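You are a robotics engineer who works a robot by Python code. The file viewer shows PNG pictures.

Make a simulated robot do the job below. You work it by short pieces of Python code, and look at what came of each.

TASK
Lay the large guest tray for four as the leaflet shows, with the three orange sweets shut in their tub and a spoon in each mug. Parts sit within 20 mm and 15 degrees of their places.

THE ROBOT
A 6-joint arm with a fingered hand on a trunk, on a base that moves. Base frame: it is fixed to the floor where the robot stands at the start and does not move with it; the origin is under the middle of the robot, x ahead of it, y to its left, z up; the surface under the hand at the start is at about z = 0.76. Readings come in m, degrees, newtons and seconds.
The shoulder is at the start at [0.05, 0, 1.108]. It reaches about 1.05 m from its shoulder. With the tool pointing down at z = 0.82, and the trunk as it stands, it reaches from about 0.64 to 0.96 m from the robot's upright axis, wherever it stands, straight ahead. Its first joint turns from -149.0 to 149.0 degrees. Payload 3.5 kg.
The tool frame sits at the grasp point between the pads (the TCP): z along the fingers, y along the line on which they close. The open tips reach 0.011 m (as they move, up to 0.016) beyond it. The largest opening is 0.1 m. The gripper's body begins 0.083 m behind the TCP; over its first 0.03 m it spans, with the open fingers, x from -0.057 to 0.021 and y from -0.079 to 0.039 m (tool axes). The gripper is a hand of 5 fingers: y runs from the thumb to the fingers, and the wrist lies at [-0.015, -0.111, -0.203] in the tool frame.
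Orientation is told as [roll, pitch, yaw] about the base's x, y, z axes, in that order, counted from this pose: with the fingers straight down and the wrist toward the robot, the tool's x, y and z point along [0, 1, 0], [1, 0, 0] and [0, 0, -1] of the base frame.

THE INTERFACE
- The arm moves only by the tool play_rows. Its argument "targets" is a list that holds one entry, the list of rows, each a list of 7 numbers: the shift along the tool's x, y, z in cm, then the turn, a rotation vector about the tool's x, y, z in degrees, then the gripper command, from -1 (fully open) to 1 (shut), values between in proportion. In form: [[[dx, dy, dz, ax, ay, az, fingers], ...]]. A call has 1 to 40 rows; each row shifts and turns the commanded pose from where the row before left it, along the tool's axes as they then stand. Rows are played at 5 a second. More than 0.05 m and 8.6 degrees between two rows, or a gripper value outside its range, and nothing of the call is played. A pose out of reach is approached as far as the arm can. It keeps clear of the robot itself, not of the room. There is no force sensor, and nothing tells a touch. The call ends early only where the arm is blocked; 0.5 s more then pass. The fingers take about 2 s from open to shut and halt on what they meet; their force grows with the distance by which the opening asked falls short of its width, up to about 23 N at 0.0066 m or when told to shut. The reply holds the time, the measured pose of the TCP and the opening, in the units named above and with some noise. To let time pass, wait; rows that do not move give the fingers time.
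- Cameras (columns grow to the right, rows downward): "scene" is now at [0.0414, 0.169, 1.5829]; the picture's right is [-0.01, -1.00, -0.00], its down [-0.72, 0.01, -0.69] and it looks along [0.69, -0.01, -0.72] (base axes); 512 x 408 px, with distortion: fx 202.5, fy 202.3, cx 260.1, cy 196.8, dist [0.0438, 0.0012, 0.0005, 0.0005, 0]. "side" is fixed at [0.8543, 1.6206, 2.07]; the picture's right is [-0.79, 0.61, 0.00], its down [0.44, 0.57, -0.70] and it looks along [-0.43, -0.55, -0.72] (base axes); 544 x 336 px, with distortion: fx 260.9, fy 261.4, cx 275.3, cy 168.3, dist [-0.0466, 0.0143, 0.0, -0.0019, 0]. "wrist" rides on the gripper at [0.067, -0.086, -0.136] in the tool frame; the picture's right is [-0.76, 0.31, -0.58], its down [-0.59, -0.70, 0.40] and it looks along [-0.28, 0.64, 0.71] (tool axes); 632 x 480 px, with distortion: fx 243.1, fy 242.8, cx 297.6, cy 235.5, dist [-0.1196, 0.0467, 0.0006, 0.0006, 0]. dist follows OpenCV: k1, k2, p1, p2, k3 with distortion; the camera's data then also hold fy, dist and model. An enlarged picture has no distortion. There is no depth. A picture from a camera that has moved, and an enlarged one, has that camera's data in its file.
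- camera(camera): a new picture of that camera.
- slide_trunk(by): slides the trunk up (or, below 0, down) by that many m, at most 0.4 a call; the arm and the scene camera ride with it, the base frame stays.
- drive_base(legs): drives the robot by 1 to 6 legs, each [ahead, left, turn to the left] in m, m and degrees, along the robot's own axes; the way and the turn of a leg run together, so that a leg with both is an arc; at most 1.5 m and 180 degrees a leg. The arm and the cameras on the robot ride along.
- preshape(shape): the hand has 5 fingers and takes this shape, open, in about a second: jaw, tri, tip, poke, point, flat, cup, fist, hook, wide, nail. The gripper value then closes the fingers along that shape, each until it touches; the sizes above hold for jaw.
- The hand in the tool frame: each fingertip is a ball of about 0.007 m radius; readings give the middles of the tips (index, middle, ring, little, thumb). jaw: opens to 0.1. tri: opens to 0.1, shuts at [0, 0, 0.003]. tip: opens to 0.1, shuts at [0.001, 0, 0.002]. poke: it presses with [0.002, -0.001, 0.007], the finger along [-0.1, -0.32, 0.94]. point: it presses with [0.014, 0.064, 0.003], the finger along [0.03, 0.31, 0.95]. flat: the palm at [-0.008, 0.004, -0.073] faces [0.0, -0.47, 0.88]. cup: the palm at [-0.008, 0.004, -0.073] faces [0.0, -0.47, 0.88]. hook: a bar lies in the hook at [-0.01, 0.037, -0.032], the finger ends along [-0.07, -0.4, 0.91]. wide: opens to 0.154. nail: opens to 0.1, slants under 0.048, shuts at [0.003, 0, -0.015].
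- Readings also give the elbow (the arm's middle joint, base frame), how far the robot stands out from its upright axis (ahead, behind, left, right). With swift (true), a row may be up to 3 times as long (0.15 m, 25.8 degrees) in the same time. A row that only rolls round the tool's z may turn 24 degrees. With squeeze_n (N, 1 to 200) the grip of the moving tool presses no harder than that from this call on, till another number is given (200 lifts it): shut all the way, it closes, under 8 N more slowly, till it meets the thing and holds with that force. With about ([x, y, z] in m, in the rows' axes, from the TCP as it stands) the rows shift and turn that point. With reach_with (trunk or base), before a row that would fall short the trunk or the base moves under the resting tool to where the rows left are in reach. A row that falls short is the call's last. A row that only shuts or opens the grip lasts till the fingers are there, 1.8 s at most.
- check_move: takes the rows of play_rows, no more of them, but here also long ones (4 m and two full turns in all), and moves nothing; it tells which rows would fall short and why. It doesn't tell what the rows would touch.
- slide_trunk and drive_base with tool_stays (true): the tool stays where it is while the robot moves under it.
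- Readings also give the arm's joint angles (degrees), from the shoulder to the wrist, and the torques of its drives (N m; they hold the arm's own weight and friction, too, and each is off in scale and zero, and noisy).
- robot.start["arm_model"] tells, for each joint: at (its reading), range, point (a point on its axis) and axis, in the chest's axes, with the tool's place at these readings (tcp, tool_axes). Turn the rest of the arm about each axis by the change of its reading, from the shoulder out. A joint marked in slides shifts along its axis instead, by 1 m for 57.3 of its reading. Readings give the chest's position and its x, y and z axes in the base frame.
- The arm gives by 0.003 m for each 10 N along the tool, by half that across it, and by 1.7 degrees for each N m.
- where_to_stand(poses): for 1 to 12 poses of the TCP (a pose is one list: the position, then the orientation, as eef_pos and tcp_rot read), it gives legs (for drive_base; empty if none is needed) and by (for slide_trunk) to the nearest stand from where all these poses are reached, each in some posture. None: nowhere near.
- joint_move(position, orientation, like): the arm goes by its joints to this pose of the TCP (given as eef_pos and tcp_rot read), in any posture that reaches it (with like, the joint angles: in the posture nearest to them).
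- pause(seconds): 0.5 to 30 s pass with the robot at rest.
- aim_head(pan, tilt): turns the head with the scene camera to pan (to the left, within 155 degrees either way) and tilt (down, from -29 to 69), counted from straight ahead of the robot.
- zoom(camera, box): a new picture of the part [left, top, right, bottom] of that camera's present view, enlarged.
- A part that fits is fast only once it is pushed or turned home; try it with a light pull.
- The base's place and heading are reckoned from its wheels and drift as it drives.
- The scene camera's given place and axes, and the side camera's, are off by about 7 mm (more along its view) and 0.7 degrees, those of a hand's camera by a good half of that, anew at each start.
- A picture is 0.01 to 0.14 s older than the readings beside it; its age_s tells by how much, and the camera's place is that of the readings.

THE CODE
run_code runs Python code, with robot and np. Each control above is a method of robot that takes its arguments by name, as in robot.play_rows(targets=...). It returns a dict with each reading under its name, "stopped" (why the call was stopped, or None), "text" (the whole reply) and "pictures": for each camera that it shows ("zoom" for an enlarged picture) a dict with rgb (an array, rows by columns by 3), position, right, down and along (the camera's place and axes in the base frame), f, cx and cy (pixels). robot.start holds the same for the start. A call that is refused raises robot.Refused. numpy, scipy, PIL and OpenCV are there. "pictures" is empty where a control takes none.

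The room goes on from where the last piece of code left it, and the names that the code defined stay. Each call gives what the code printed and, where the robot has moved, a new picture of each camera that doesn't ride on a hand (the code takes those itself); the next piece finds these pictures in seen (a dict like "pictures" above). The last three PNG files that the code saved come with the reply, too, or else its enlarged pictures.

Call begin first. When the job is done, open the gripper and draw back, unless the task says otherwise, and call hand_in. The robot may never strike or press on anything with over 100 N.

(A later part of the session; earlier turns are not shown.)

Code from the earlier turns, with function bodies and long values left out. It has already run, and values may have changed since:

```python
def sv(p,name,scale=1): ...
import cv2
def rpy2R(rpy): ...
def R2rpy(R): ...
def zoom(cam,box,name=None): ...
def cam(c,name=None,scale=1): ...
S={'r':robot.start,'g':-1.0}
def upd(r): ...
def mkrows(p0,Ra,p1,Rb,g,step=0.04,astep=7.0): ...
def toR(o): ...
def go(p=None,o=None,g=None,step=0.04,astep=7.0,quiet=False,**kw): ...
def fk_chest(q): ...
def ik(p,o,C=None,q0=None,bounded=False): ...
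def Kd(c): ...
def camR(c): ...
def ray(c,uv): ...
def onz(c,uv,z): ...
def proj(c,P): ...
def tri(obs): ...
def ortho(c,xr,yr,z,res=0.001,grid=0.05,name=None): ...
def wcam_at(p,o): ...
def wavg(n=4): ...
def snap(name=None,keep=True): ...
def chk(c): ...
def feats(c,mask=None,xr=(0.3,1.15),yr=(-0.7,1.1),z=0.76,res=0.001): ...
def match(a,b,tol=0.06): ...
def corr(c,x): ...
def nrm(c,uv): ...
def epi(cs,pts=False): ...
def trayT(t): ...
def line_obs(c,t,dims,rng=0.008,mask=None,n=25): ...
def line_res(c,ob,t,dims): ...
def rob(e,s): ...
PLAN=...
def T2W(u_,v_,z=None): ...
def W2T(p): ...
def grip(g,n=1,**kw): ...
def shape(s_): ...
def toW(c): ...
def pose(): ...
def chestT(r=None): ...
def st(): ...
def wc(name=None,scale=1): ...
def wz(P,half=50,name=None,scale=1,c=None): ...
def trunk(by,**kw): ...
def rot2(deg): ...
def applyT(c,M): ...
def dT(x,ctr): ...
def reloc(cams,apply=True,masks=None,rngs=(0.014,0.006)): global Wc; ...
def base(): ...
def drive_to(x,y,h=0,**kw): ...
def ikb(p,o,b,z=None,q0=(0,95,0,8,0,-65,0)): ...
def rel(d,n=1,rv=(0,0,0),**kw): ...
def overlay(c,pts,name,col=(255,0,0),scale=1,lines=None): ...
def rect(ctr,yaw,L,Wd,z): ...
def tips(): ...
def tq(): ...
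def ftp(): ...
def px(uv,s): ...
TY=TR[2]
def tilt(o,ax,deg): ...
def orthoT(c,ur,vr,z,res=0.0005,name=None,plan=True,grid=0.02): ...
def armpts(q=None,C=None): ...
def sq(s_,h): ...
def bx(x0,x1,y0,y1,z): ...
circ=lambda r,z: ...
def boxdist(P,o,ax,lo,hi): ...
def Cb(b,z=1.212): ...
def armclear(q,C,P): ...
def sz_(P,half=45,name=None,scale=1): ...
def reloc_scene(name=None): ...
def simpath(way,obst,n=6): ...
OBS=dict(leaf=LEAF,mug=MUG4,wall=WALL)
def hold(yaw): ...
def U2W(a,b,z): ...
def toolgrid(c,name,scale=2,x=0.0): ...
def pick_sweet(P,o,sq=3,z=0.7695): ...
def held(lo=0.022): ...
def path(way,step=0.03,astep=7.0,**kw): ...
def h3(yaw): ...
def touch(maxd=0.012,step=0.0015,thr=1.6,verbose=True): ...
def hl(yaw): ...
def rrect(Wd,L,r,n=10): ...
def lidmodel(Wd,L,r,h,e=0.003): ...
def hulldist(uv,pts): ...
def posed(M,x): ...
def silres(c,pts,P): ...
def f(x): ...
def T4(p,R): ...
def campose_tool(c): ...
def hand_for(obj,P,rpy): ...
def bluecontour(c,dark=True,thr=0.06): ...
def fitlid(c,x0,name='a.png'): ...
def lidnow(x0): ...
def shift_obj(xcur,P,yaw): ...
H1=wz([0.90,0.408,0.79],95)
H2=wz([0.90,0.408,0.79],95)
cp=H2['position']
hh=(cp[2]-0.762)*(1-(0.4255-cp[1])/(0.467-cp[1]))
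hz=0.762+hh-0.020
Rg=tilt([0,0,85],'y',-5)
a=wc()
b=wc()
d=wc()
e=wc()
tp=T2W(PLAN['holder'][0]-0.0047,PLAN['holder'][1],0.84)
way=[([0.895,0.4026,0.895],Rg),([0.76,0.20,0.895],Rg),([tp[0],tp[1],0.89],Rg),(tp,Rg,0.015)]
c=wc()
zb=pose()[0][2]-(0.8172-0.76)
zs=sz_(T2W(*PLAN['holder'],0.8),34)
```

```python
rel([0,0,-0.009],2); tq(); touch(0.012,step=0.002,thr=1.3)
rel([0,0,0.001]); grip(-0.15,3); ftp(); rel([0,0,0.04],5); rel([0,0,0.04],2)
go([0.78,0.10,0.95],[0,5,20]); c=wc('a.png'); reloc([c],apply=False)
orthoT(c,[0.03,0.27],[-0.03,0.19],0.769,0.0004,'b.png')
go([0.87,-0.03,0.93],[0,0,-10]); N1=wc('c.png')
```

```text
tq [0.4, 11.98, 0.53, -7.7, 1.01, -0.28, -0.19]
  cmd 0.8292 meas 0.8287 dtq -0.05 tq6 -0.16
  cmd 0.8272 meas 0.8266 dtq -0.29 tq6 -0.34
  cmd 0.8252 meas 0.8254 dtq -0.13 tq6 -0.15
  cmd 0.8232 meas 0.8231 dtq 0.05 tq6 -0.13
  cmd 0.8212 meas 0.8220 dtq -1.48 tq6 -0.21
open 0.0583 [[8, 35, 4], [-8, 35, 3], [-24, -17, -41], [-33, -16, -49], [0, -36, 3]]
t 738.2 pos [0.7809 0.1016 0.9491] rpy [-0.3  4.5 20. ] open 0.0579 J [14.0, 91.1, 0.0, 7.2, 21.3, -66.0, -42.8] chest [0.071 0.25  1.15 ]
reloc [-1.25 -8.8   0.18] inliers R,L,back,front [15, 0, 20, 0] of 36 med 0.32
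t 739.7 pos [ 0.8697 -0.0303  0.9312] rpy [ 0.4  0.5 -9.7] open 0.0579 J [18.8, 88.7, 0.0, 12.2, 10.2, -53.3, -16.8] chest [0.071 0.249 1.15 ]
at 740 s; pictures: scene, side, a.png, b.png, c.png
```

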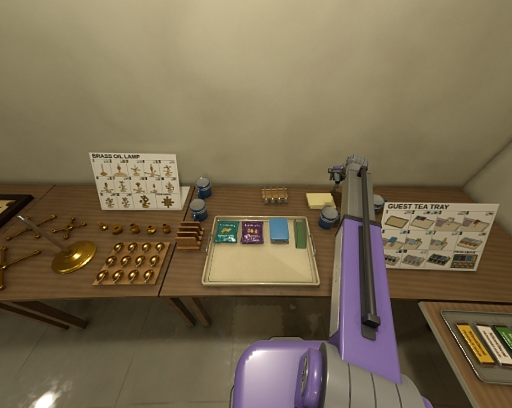

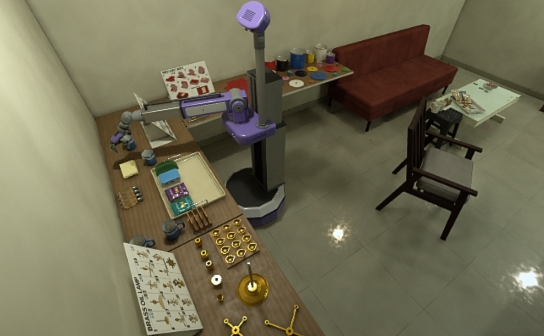

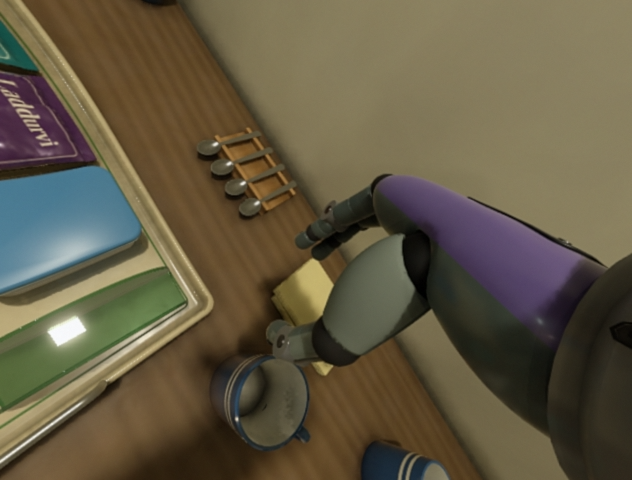

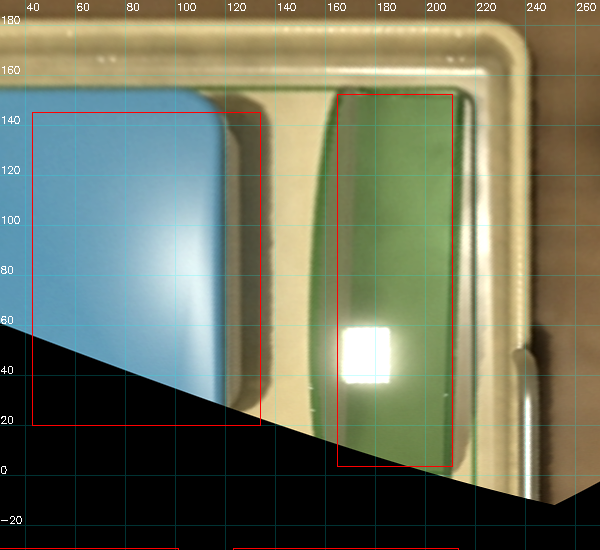

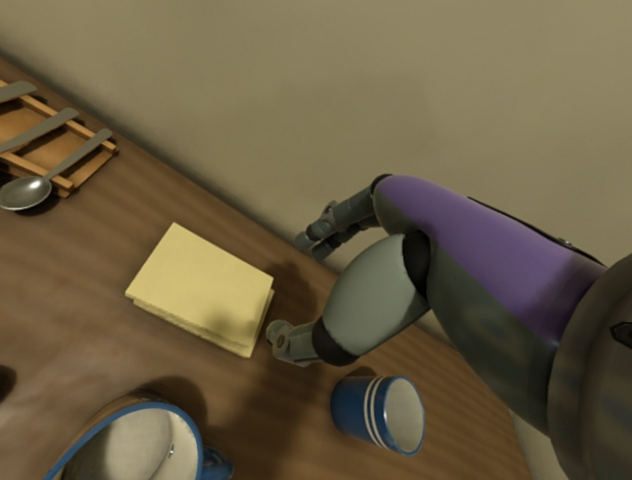

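```python
_line_obs=line_obs
def line_obs(c,t,dims,rng=0.008,mask=None,n=25):
    ob=_line_obs(c,t,dims,rng,mask,n)
    if len(ob)==0: return ob
    P=onz(c,ob[:,1:],t[3]).reshape(-1,3); o,u,v=trayT(t); uu=(P-o)@u; vv=(P-o)@v; s=ob[:,0]
    return ob[~(((s<2)&(vv>-0.01))|((s==2)&(uu>0.14)))]
NC=np.array([0.89,0.0,0.78])
Na=wz(NC,75)
go([0.90,-0.10,0.92],[0,0,50]); Nb=wz(NC,85)
go([0.88,0.06,0.93],[0,0,-50]); Nc=wz(NC,80)
sv(Na,'a.png',1.6); sv(Nb,'b.png',1.6); sv(Nc,'c.png',1.6)
```

```text
t 742.4 pos [ 0.8936 -0.0887  0.9208] rpy [-0.3  0.2 41.5] open 0.0579 J [26.5, 88.3, 0.0, 19.2, 35.6, -78.0, -76.9] chest [0.072 0.249 1.151]
t 745.9 pos [0.8799 0.0596 0.9307] rpy [ -0.   -0.3 -49.8] open 0.0579 J [4.9, 88.6, 0.0, 11.7, -26.7, -61.2, 47.8] chest [0.072 0.25  1.15 ]
at 746 s; pictures: scene, side, a.png, b.png, c.png
```

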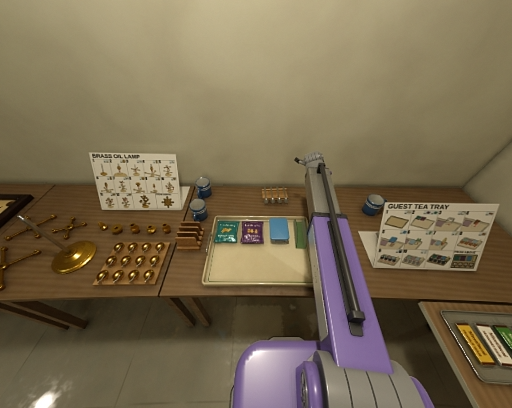

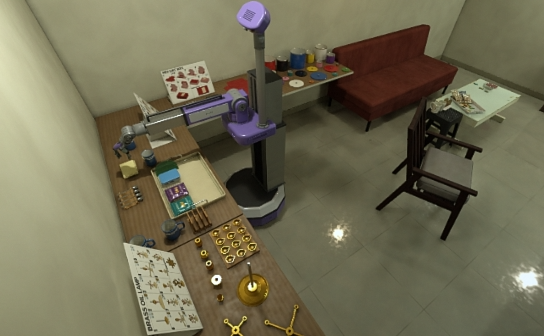

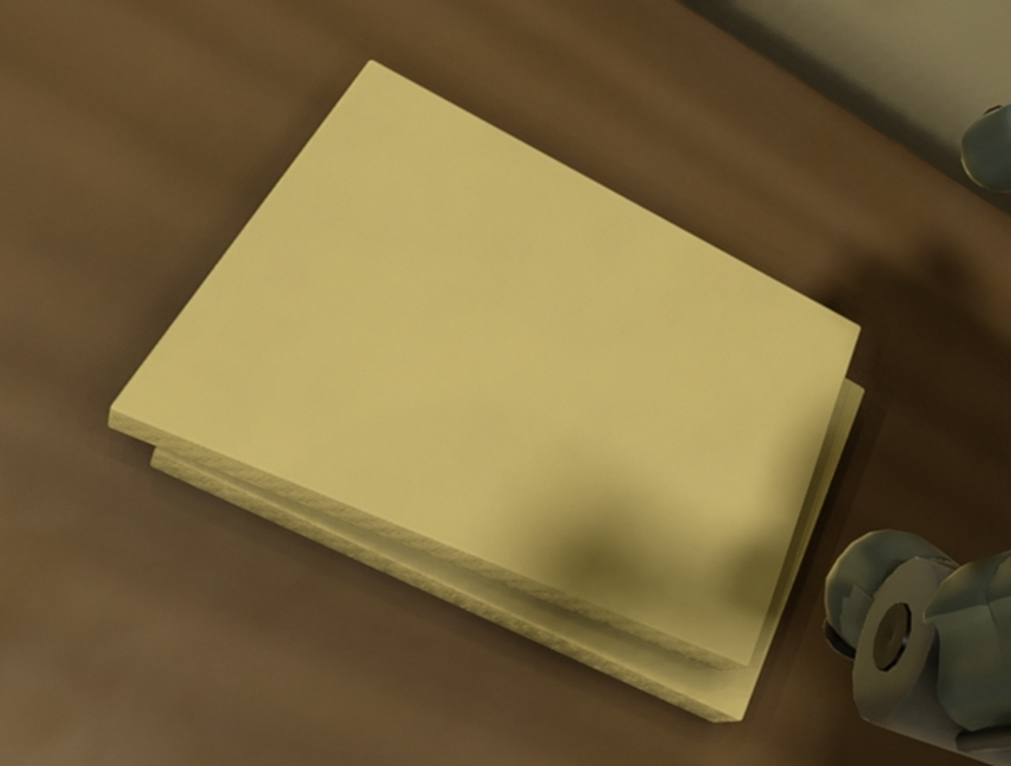

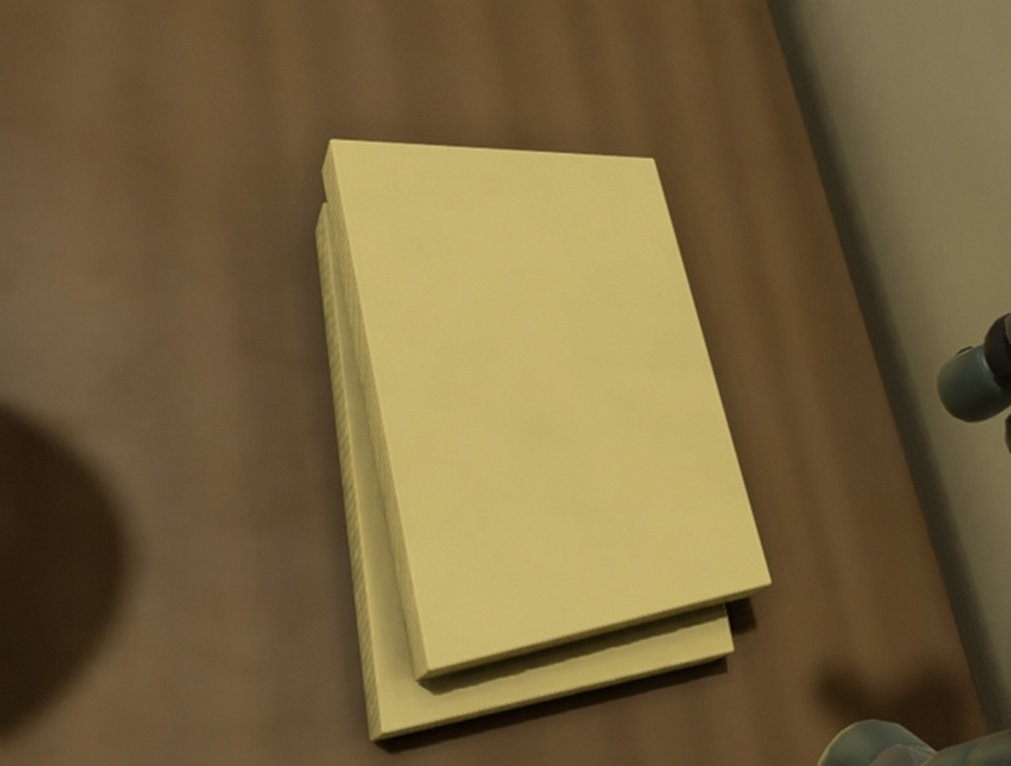

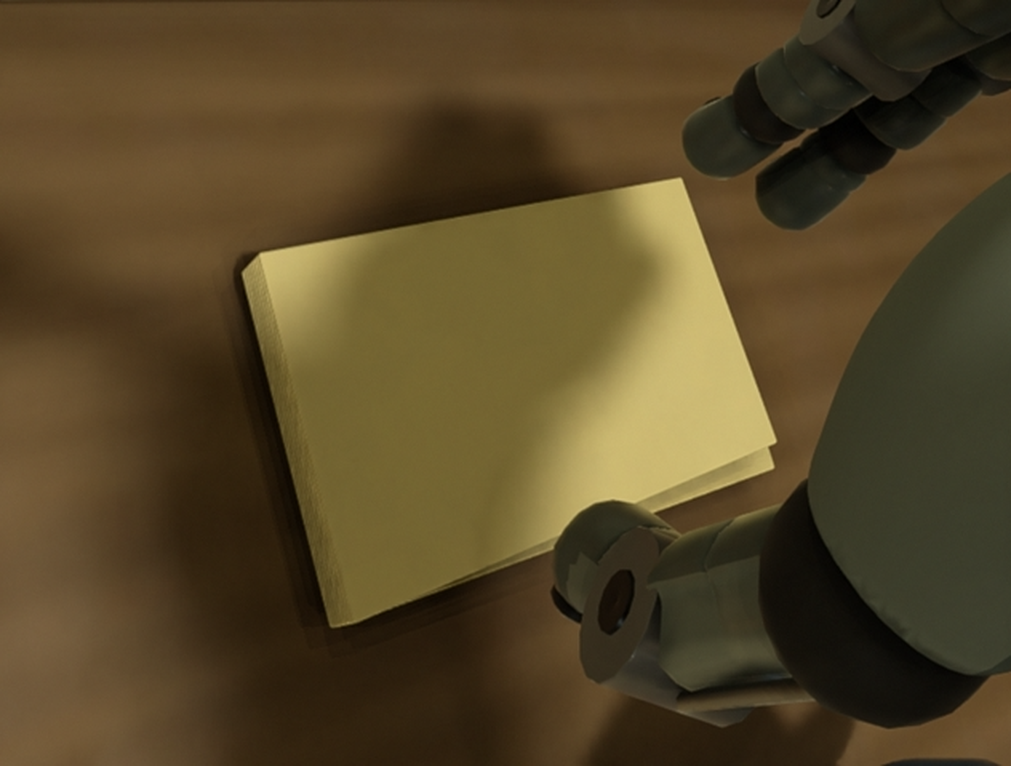

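```python
q=lambda uv:px(uv,1.6)
for n,o in dict(topBL=[(Na,[372,59]),(Nb,[654,158]),(Nc,[260,253])],topBR=[(Na,[861,327]),(Nb,[771,582]),(Nc,[682,178])],topFR=[(Na,[750,667]),(Nb,[428,671]),(Nc,[777,443])],topFL=[(Na,[112,406]),(Nb,[331,139])],
   lowBR=[(Na,[865,390]),(Nb,[734,651])],lowFR=[(Na,[742,721]),(Nb,[382,735]),(Nc,[774,468])],lowFL=[(Na,[158,448]),(Nb,[324,203])]).items():
    print(n,tri([(c_,q(uv)) for c_,uv in o]))
```

```text
topBL (array([0.9403, 0.0648, 0.7929]), [0.0004, 0.0016, 0.0011])
topBR (array([ 0.9306, -0.0741,  0.7934]), [0.0005, 0.0015, 0.001])
topFR (array([ 0.8415, -0.0686,  0.7925]), [0.0005, 0.0017, 0.0013])
topFL (array([0.8518, 0.0708, 0.7924]), [0.001, 0.001])
lowBR (array([ 0.9221, -0.0882,  0.7769]), [0.0011, 0.0011])
lowFR (array([ 0.8329, -0.0777,  0.7759]), [0.0006, 0.0017, 0.0011])
lowFL (array([0.8503, 0.0611, 0.7764]), [0.0009, 0.0009])
at 746 s; pictures: none, as the robot has not moved
```

```python
NT=np.array([0.891,-0.0018]); nty=-3.8; NL=np.array([0.8862,-0.0135]); nly=-7.0
grip(-1,3,squeeze_n=200); ftp()
def hn(yaw): return tilt([0,0,yaw],'y',-8)
way=[([NT[0],NT[1],0.89],hn(nty)),([NT[0],NT[1],0.82],hn(nty),0.02)]
if simpath([w_[:2] for w_ in way],OBS): path(way)
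c=wc(); overlay(c,[],'a.png',scale=1.5,lines=[rect(NT,nty,0.089,0.1395,0.7927),rect(NL,nly,0.089,0.1395,0.7763)]); print(tips()[[0,1,4]])
z=wz([*NT,0.79],110); ortho(z,[0.82,0.96],[-0.10,0.09],0.7927,res=0.0003,grid=0.01,name='b.png');
```

```text
open 0.0997 [[8, 56, 0], [-7, 57, 4], [-24, -17, -41], [-33, -16, -49], [0, -58, 3]]
path ok True end q [ 14.6  79.7   0.   13.1   4.4 -42.1 -20.1] {'leaf': 0.152, 'mug': 0.176, 'wall': 0.058}
t 750.0 pos [ 0.8904 -0.0011  0.82  ] rpy [-7.8  0.  -3.3] open 0.0997 J [14.7, 79.8, 0.0, 13.1, 5.0, -42.4, -20.9] chest [0.072 0.25  1.15 ]
[[ 0.9469  0.004   0.8187]
 [ 0.9472 -0.0122  0.8172]
 [ 0.8326  0.0022  0.8169]]
at 750 s; pictures: scene, side, a.png, b.png
```

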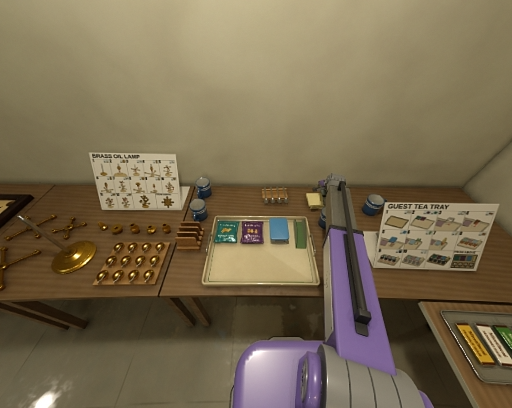

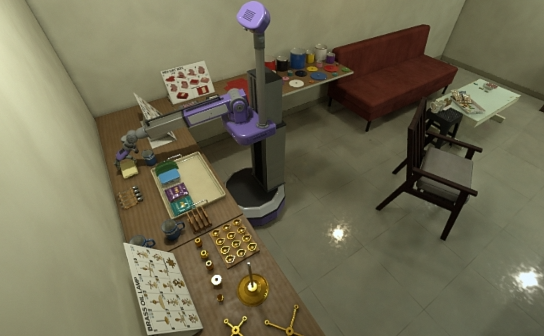

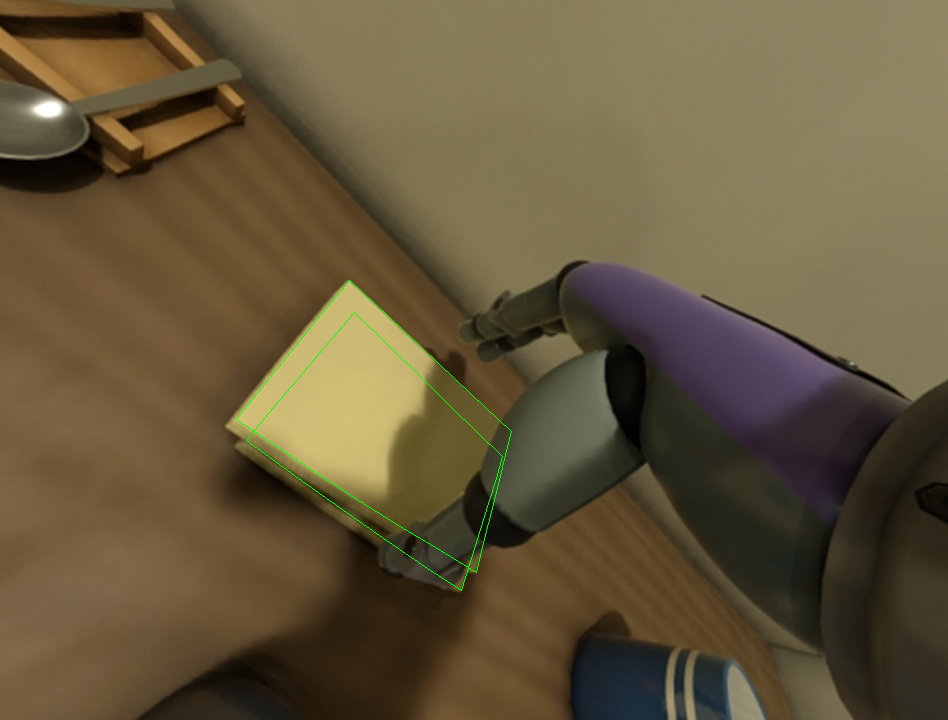

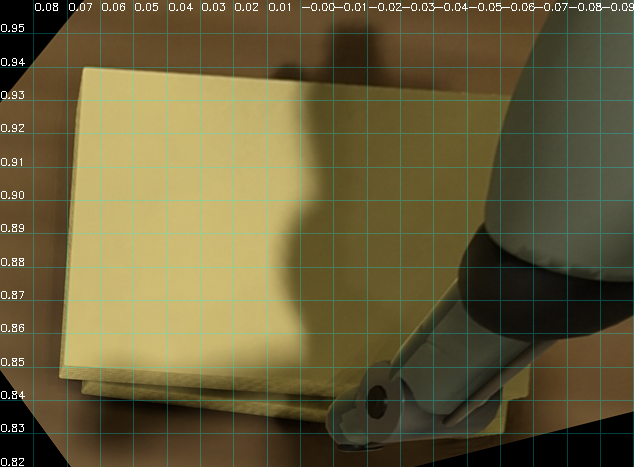

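```python
go([NT[0]+0.0005,NT[1],0.789],hn(nty),step=0.008); tq(); print(tips()[[0,1,4]])
grip(1,1,squeeze_n=5); grip(1,6); ftp()
rel([0,0,0.004],2); ftp()
z=wz([*NT,0.79],110); a=ortho(z,[0.82,0.96],[-0.10,0.09],0.7967,res=0.0003,grid=0.01)
p,R=pose(); f_=np.array(S['r']['fingertips']); yoff=((f_[0,1]+f_[1,1])/2+f_[4,1])/2; print(yoff)
go([NL[0]-yoff,NL[1],p[2]],hn(nly),step=0.004,astep=1.5)
z=wz([*NT,0.79],110); b=ortho(z,[0.82,0.96],[-0.10,0.09],0.7967,res=0.0003,grid=0.01)
sv(np.hstack([a,b]),'b.png'); overlay(z,[],'a.png',scale=1.5,lines=[rect(NL,nly,0.089,0.1395,0.7967),rect(NL,nly,0.089,0.1395,0.76)]);
```

```text
t 751.1 pos [ 0.8913 -0.0028  0.7891] rpy [-7.8  0.2 -3.9] open 0.0997 J [14.7, 77.4, 0.0, 13.5, 4.7, -40.0, -20.3] chest [0.072 0.25  1.15 ]
tq [0.05, 14.57, 0.26, -8.16, 0.17, 1.29, -0.09]
[[ 0.9478  0.0017  0.7877]
 [ 0.948  -0.0145  0.7861]
 [ 0.8335  0.0011  0.7862]]
open 0.0903 [[8, 52, 1], [-8, 49, 4], [-22, -19, -53], [-32, -16, -60], [0, -52, 3]]
open 0.0902 [[8, 51, 0], [-8, 49, 4], [-22, -19, -53], [-32, -16, -60], [0, -52, 3]]
-0.0008750000000000008
t 755.5 pos [ 0.8881 -0.0135  0.7927] rpy [-8.2  0.  -6.7] open 0.0902 J [15.1, 77.6, 0.0, 13.5, 2.1, -39.8, -16.7] chest [0.072 0.25  1.15 ]
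at 756 s; pictures: scene, side, b.png, a.png
```

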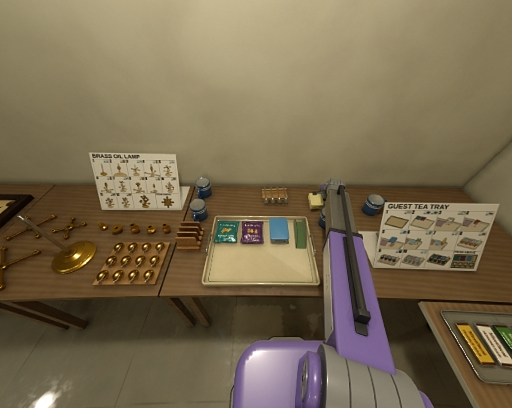

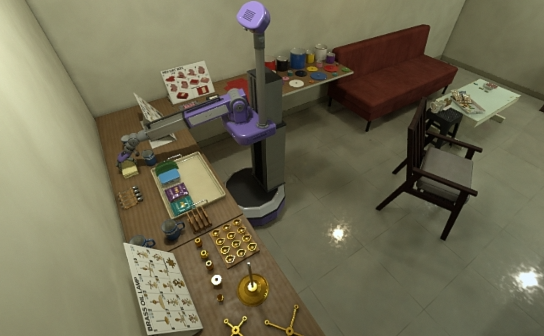

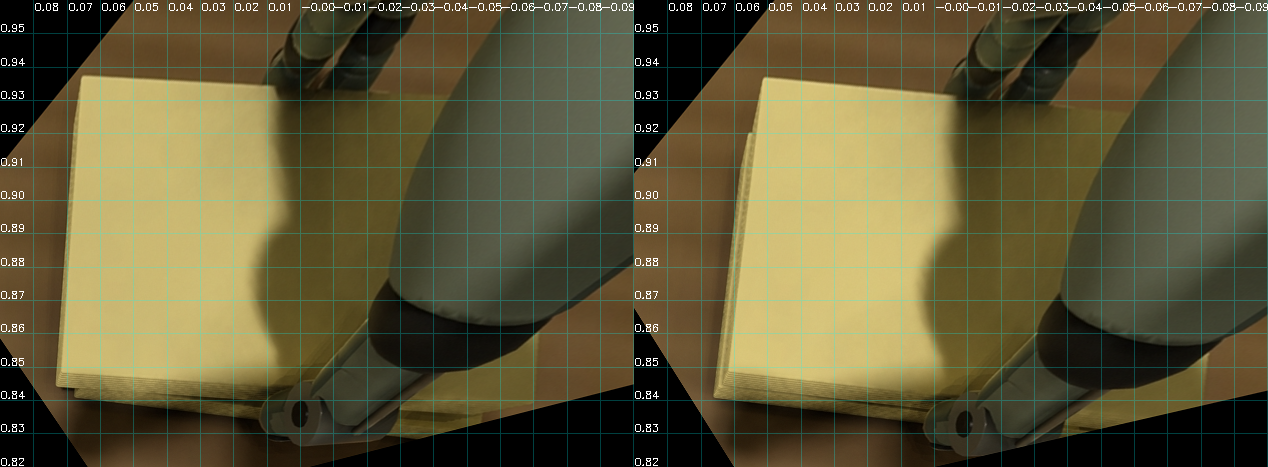

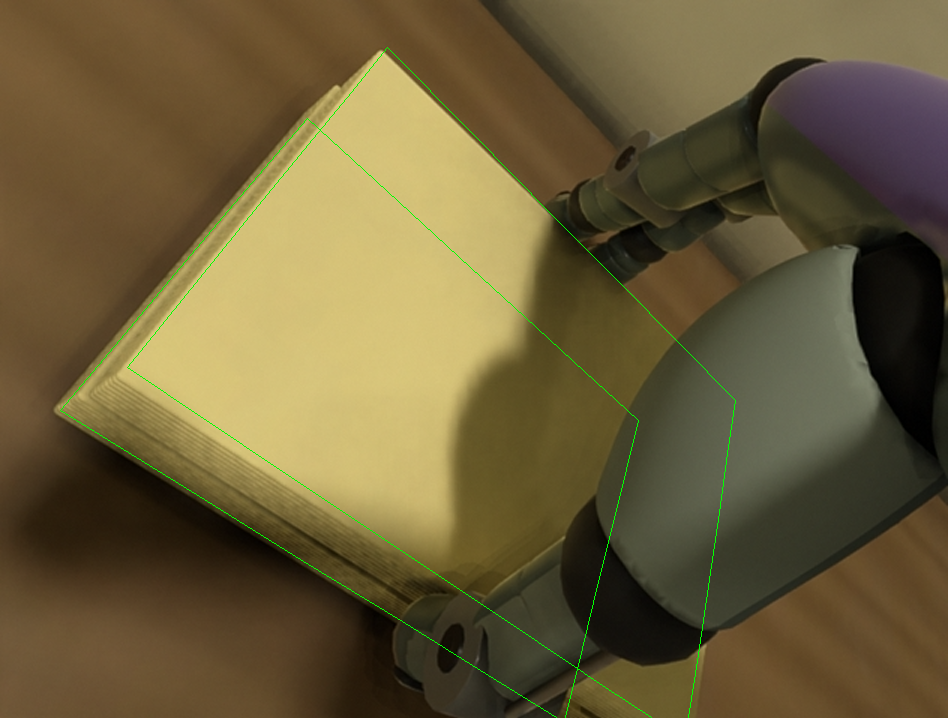

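```python
rel([0,0,-0.004],2); tq(); grip(-1,3); ftp()
go([NL[0]+0.0005,NL[1],0.7745],hn(nly),step=0.006); tq()
touch(0.006,step=0.0015,thr=1.5); rel([0,0,0.002]); print(tips()[[0,1,4]])
grip(1,1,squeeze_n=8); grip(1,6); ftp(); a=wc()
rel([0,0,0.012],4); ftp(); b=wc()
for i in range(3): upd(robot.pause(seconds=5)); ftp()
d=wc()
sv(np.hstack([cv2.resize(x['rgb'][130:450,130:400],None,fx=1.7,fy=1.7,interpolation=cv2.INTER_CUBIC) for x in(a,b,d)]),'a.png')
side=cam('side'); u=proj(side,pose()[0]); zoom('side',[u[0]-35,u[1]-22,u[0]+35,u[1]+22],'c.png');
```

```text
tq [-0.15, 14.51, 0.37, -7.49, 0.16, 1.11, -0.04]
open 0.0999 [[8, 56, 0], [-9, 56, 4], [-24, -16, -42], [-33, -16, -50], [0, -58, 3]]
t 759.1 pos [ 0.8857 -0.0133  0.775 ] rpy [-8.2  0.  -7.2] open 0.0999 J [15.0, 76.1, 0.0, 13.6, 1.5, -38.4, -15.8] chest [0.072 0.25  1.15 ]
tq [0.38, 14.03, 0.21, -8.37, 0.13, 1.04, -0.11]
  cmd 0.7735 meas 0.7717 dtq -0.09 tq6 1.26
  cmd 0.7720 meas 0.7703 dtq -0.46 tq6 0.93
  cmd 0.7705 meas 0.7703 dtq -2.02 tq6 1.04
[[ 0.9424 -0.0143  0.7694]
 [ 0.9403 -0.0316  0.7679]
 [ 0.8272 -0.0087  0.7683]]
open 0.0932 [[8, 51, 0], [-9, 48, 4], [-24, -20, -53], [-32, -17, -61], [-1, -55, 3]]
open 0.0925 [[9, 54, 0], [-9, 48, 4], [-23, -19, -55], [-32, -18, -62], [0, -54, 3]]
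open 0.093 [[9, 54, 2], [-9, 48, 4], [-23, -19, -55], [-32, -18, -62], [0, -54, 3]]
open 0.0826 [[9, 51, 1], [-9, 48, 4], [-23, -19, -55], [-32, -18, -62], [0, -54, 3]]
open 0.0839 [[9, 51, 1], [-9, 48, 4], [-23, -19, -55], [-32, -18, -62], [0, -54, 4]]
at 780 s; pictures: scene, side, a.png, c.png
```

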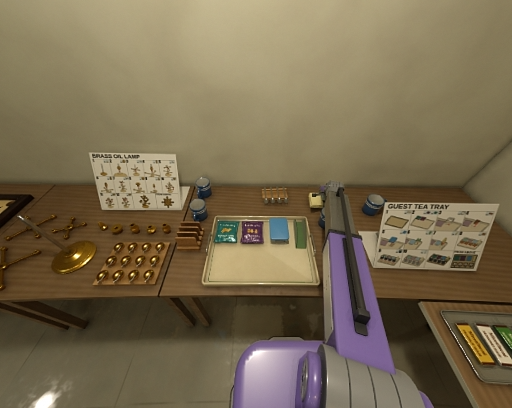

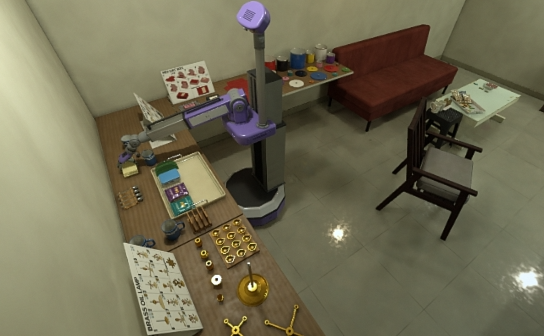

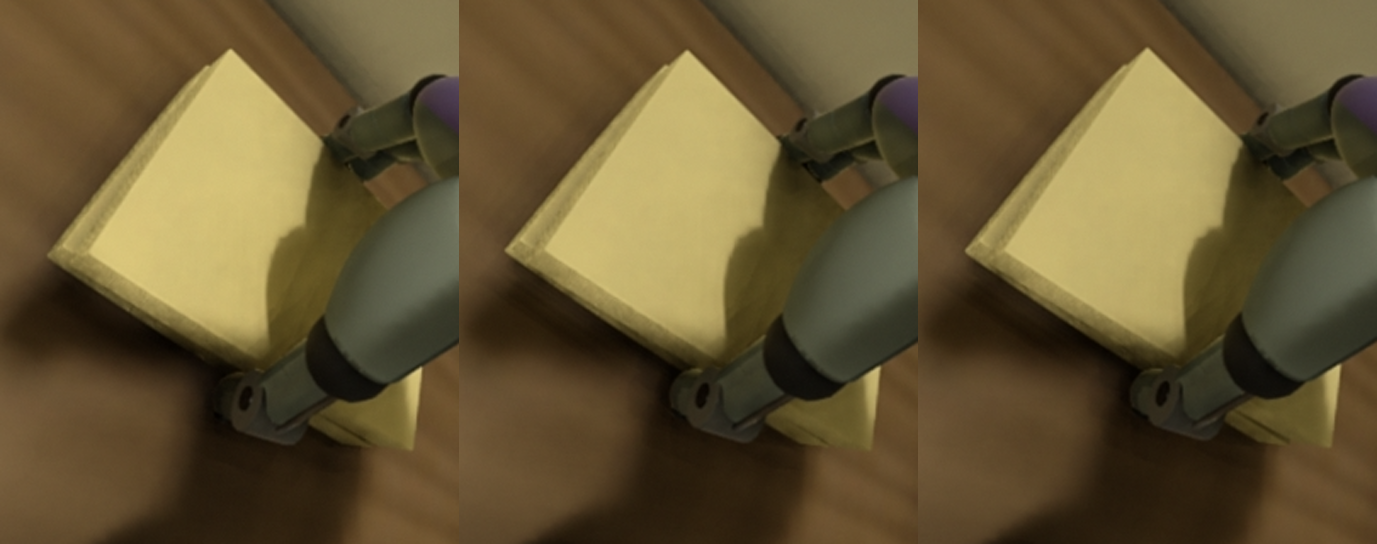

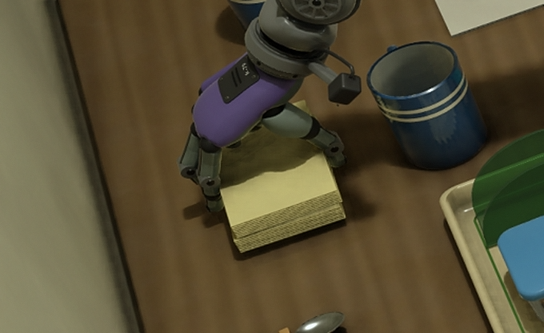

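```python
path([([0.886,-0.0135,0.885],hn(-7),0.02),([0.76,0.0,0.885],hn(-5),0.025)]); ftp()
drive_to(-0.20,0.25,-5); st(); ftp()
p,R=pose(); go([p[0],p[1],0.785],hn(-5),step=0.02); ftp()
reloc_scene('c.png'); st()
c=wc('a.png'); ortho(c,[0.30,0.60],[-0.12,0.25],0.76,res=0.0005,grid=0.01,name='b.png'); reloc([c],apply=False)
```

```text
t 783.6 pos [0.7624 0.0006 0.8862] rpy [-8.1  0.5 -5. ] open 0.0839 J [18.3, 84.1, 0.0, 5.7, 5.8, -47.1, -22.7] chest [0.07 0.25 1.15]
open 0.0839 [[9, 51, 1], [-9, 48, 4], [-23, -19, -55], [-32, -18, -62], [0, -54, 4]]
base [-0.202  0.247] [-0.1989, 0.2528, -4.9]
t 793.4 pos [0.4887 0.0001 0.8864] rpy [-8.1  0.5 -5. ] open 0.0822 J [18.2, 84.1, 0.0, 5.7, 5.8, -47.1, -22.6] chest [-0.203  0.247  1.149]
open 0.0822 [[9, 51, 1], [-9, 48, 4], [-23, -19, -55], [-32, -18, -62], [0, -55, 3]]
t 794.9 pos [0.4881 0.0004 0.784 ] rpy [-7.9 -0.1 -5.1] open 0.0822 J [18.2, 74.3, 0.0, 6.7, 7.2, -36.9, -24.4] chest [-0.203  0.247  1.149]
open 0.0822 [[9, 51, 1], [-9, 48, 4], [-23, -19, -55], [-32, -18, -62], [0, -55, 3]]
reloc [5.12 1.67 0.13] inliers R,L,back,front [19, 19, 3, 0] of 41 med 0.11
NOT APPLIED
t 794.9 pos [0.4881 0.0004 0.784 ] rpy [-7.9 -0.1 -5.1] open 0.0822 J [18.2, 74.3, 0.0, 6.7, 7.2, -36.9, -24.4] chest [-0.203  0.247  1.149]
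reloc [-6.08  2.17 -0.  ] inliers R,L,back,front [18, 0, 0, 0] of 18 med 0.05
at 795 s; pictures: scene, side, c.png, a.png, b.png
```

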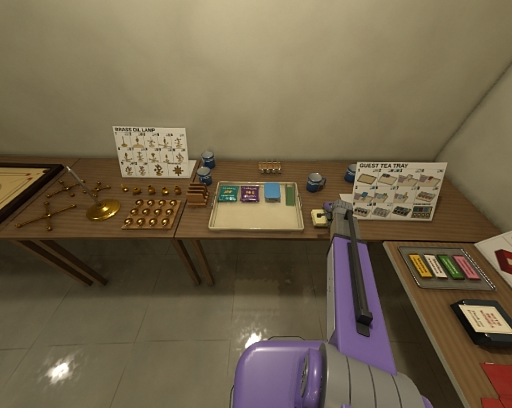

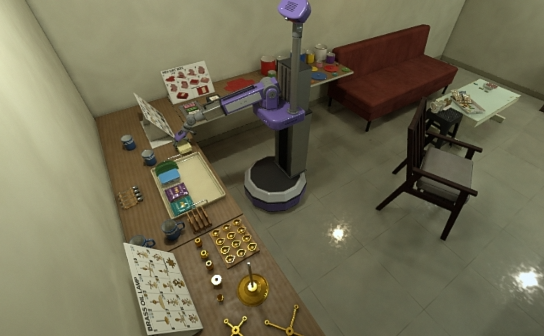

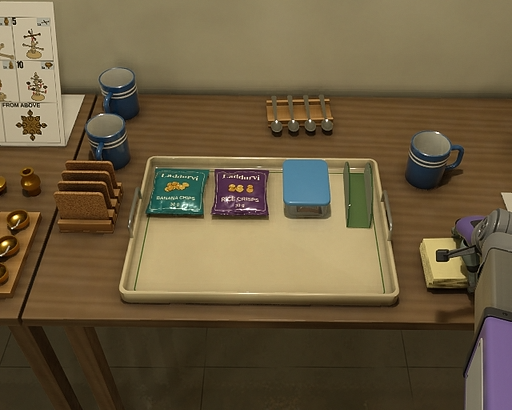

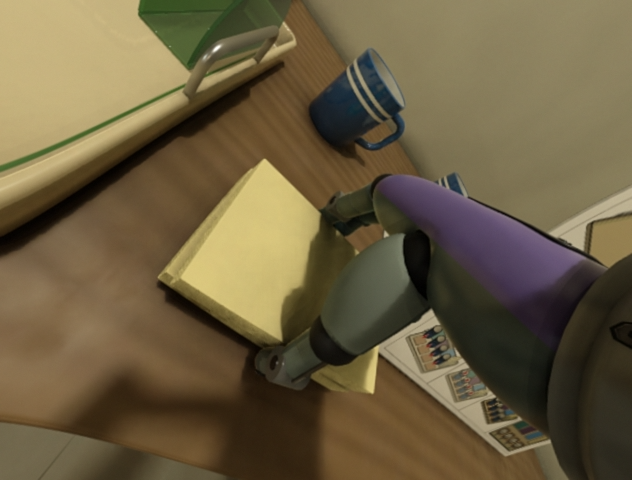

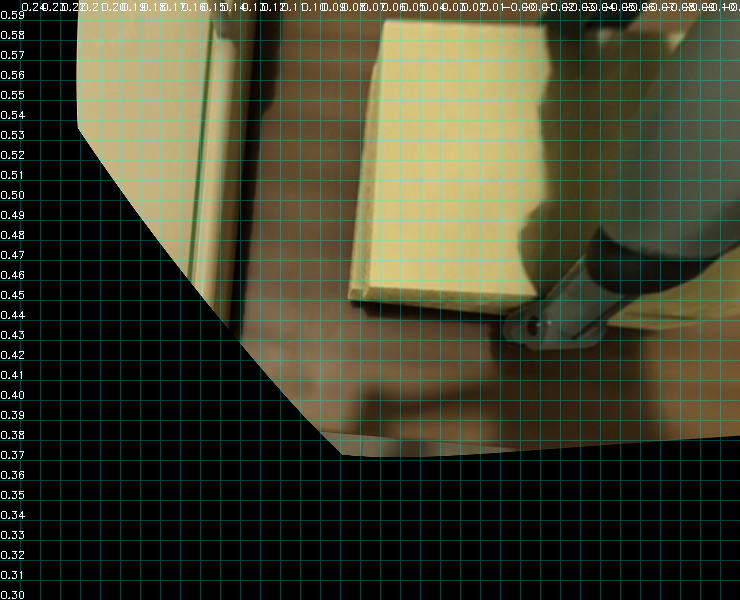

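```python
print(ik(np.array([0.393,0.0,0.772]),hn(-5.3)))
go([0.3925,0.0,0.779],hn(-5.3),step=0.015); ftp(); tq()
c=wc(); e1=ortho(c,[0.32,0.48],[-0.10,0.14],0.76,res=0.0004,grid=0.01); e2=ortho(c,[0.32,0.48],[-0.10,0.14],0.7835,res=0.0004,grid=0.01)
sv(np.hstack([e1,e2]),'b.png')
touch(0.012,step=0.0015,thr=1.4); st()
wc('a.png',1.5);
```

```text
(array([ 22.4,  70.4,   0. ,   2.2,  12.1, -33.8, -31.9]), np.True_)
t 796.8 pos [0.3928 0.0003 0.7794] rpy [-7.9 -0.2 -5.1] open 0.0822 J [22.6, 71.1, 0.0, 2.1, 12.4, -34.5, -32.4] chest [-0.203  0.247  1.149]
open 0.0822 [[9, 51, 1], [-9, 48, 4], [-23, -19, -55], [-32, -18, -62], [0, -55, 3]]
tq [0.06, 10.8, 0.4, -11.07, 0.26, 1.04, -0.05]
  cmd 0.7779 meas 0.7774 dtq -0.59 tq6 1.29
  cmd 0.7764 meas 0.7760 dtq 0.59 tq6 1.02
  cmd 0.7749 meas 0.7755 dtq -0.54 tq6 1.29
  cmd 0.7734 meas 0.7754 dtq -0.43 tq6 1.22
  cmd 0.7719 meas 0.7723 dtq 0.14 tq6 1.27
  cmd 0.7704 meas 0.7713 dtq -0.19 tq6 1.02
  cmd 0.7689 meas 0.7709 dtq -1.61 tq6 0.57
t 801.1 pos [0.3923 0.0004 0.7709] rpy [-7.9 -0.2 -5.1] open 0.0823 J [22.6, 70.2, 0.0, 2.2, 12.7, -33.6, -32.7] chest [-0.203  0.247  1.149]
at 801 s; pictures: scene, side, b.png, a.png
```

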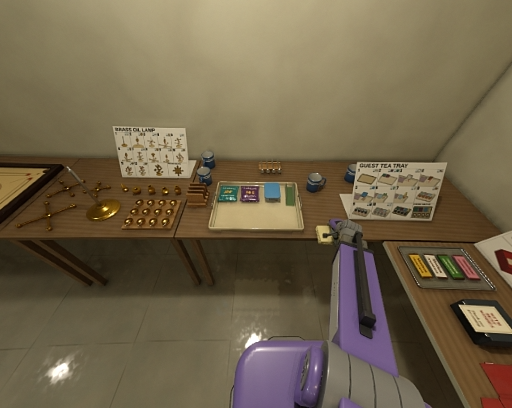

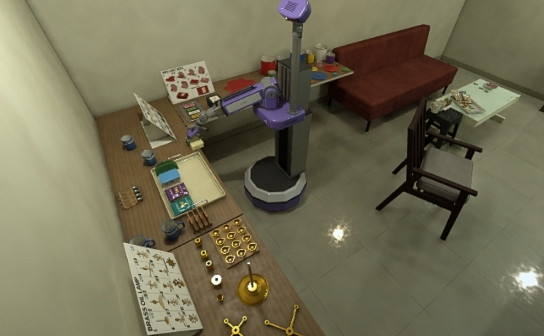

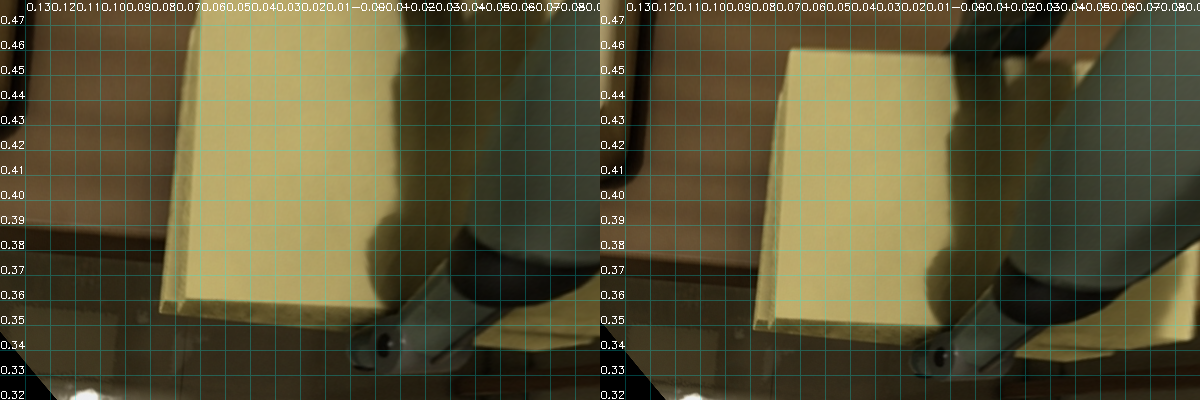

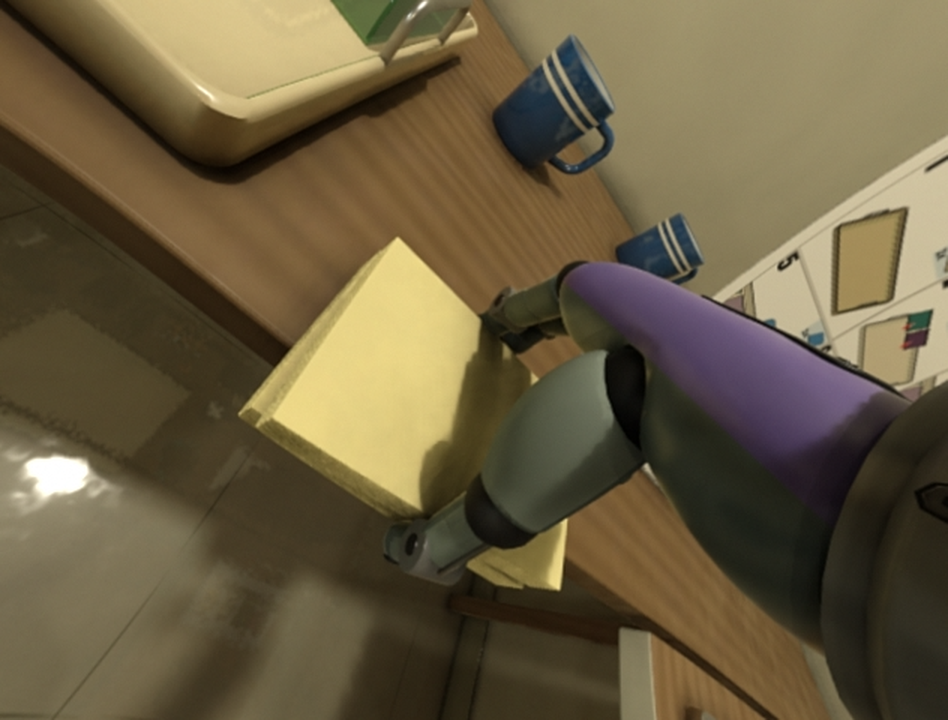

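```python
rel([0,0,0.004]); rel([0.0035,0,0]); rel([0,0,-0.003],2); tq()
grip(-0.9,2); grip(-1,2); ftp(); rel([0,0,0.045],6); rel([0,0,0.05],2)
go([0.42,0.02,0.90],[0,5,0]); Na=wz([0.39,0,0.78],100,'a.png',1.5); c=wc()
sv(np.hstack([ortho(c,[0.32,0.48],[-0.10,0.14],z_,res=0.0004,grid=0.01) for z_ in(0.76,0.7927)]),'b.png')
```

```text
tq [-0.19, 8.52, 0.46, -10.85, 0.03, 0.47, -0.08]
open 0.0976 [[9, 56, -1], [-9, 50, 5], [-23, -20, -54], [-32, -18, -62], [0, -57, 2]]
t 808.2 pos [0.4215 0.0214 0.8996] rpy [ 0.1  5.3 -0.1] open 0.0994 J [22.1, 86.1, 0.0, 3.4, 16.1, -58.0, -31.4] chest [-0.203  0.247  1.149]
at 808 s; pictures: scene, side, a.png, b.png
```

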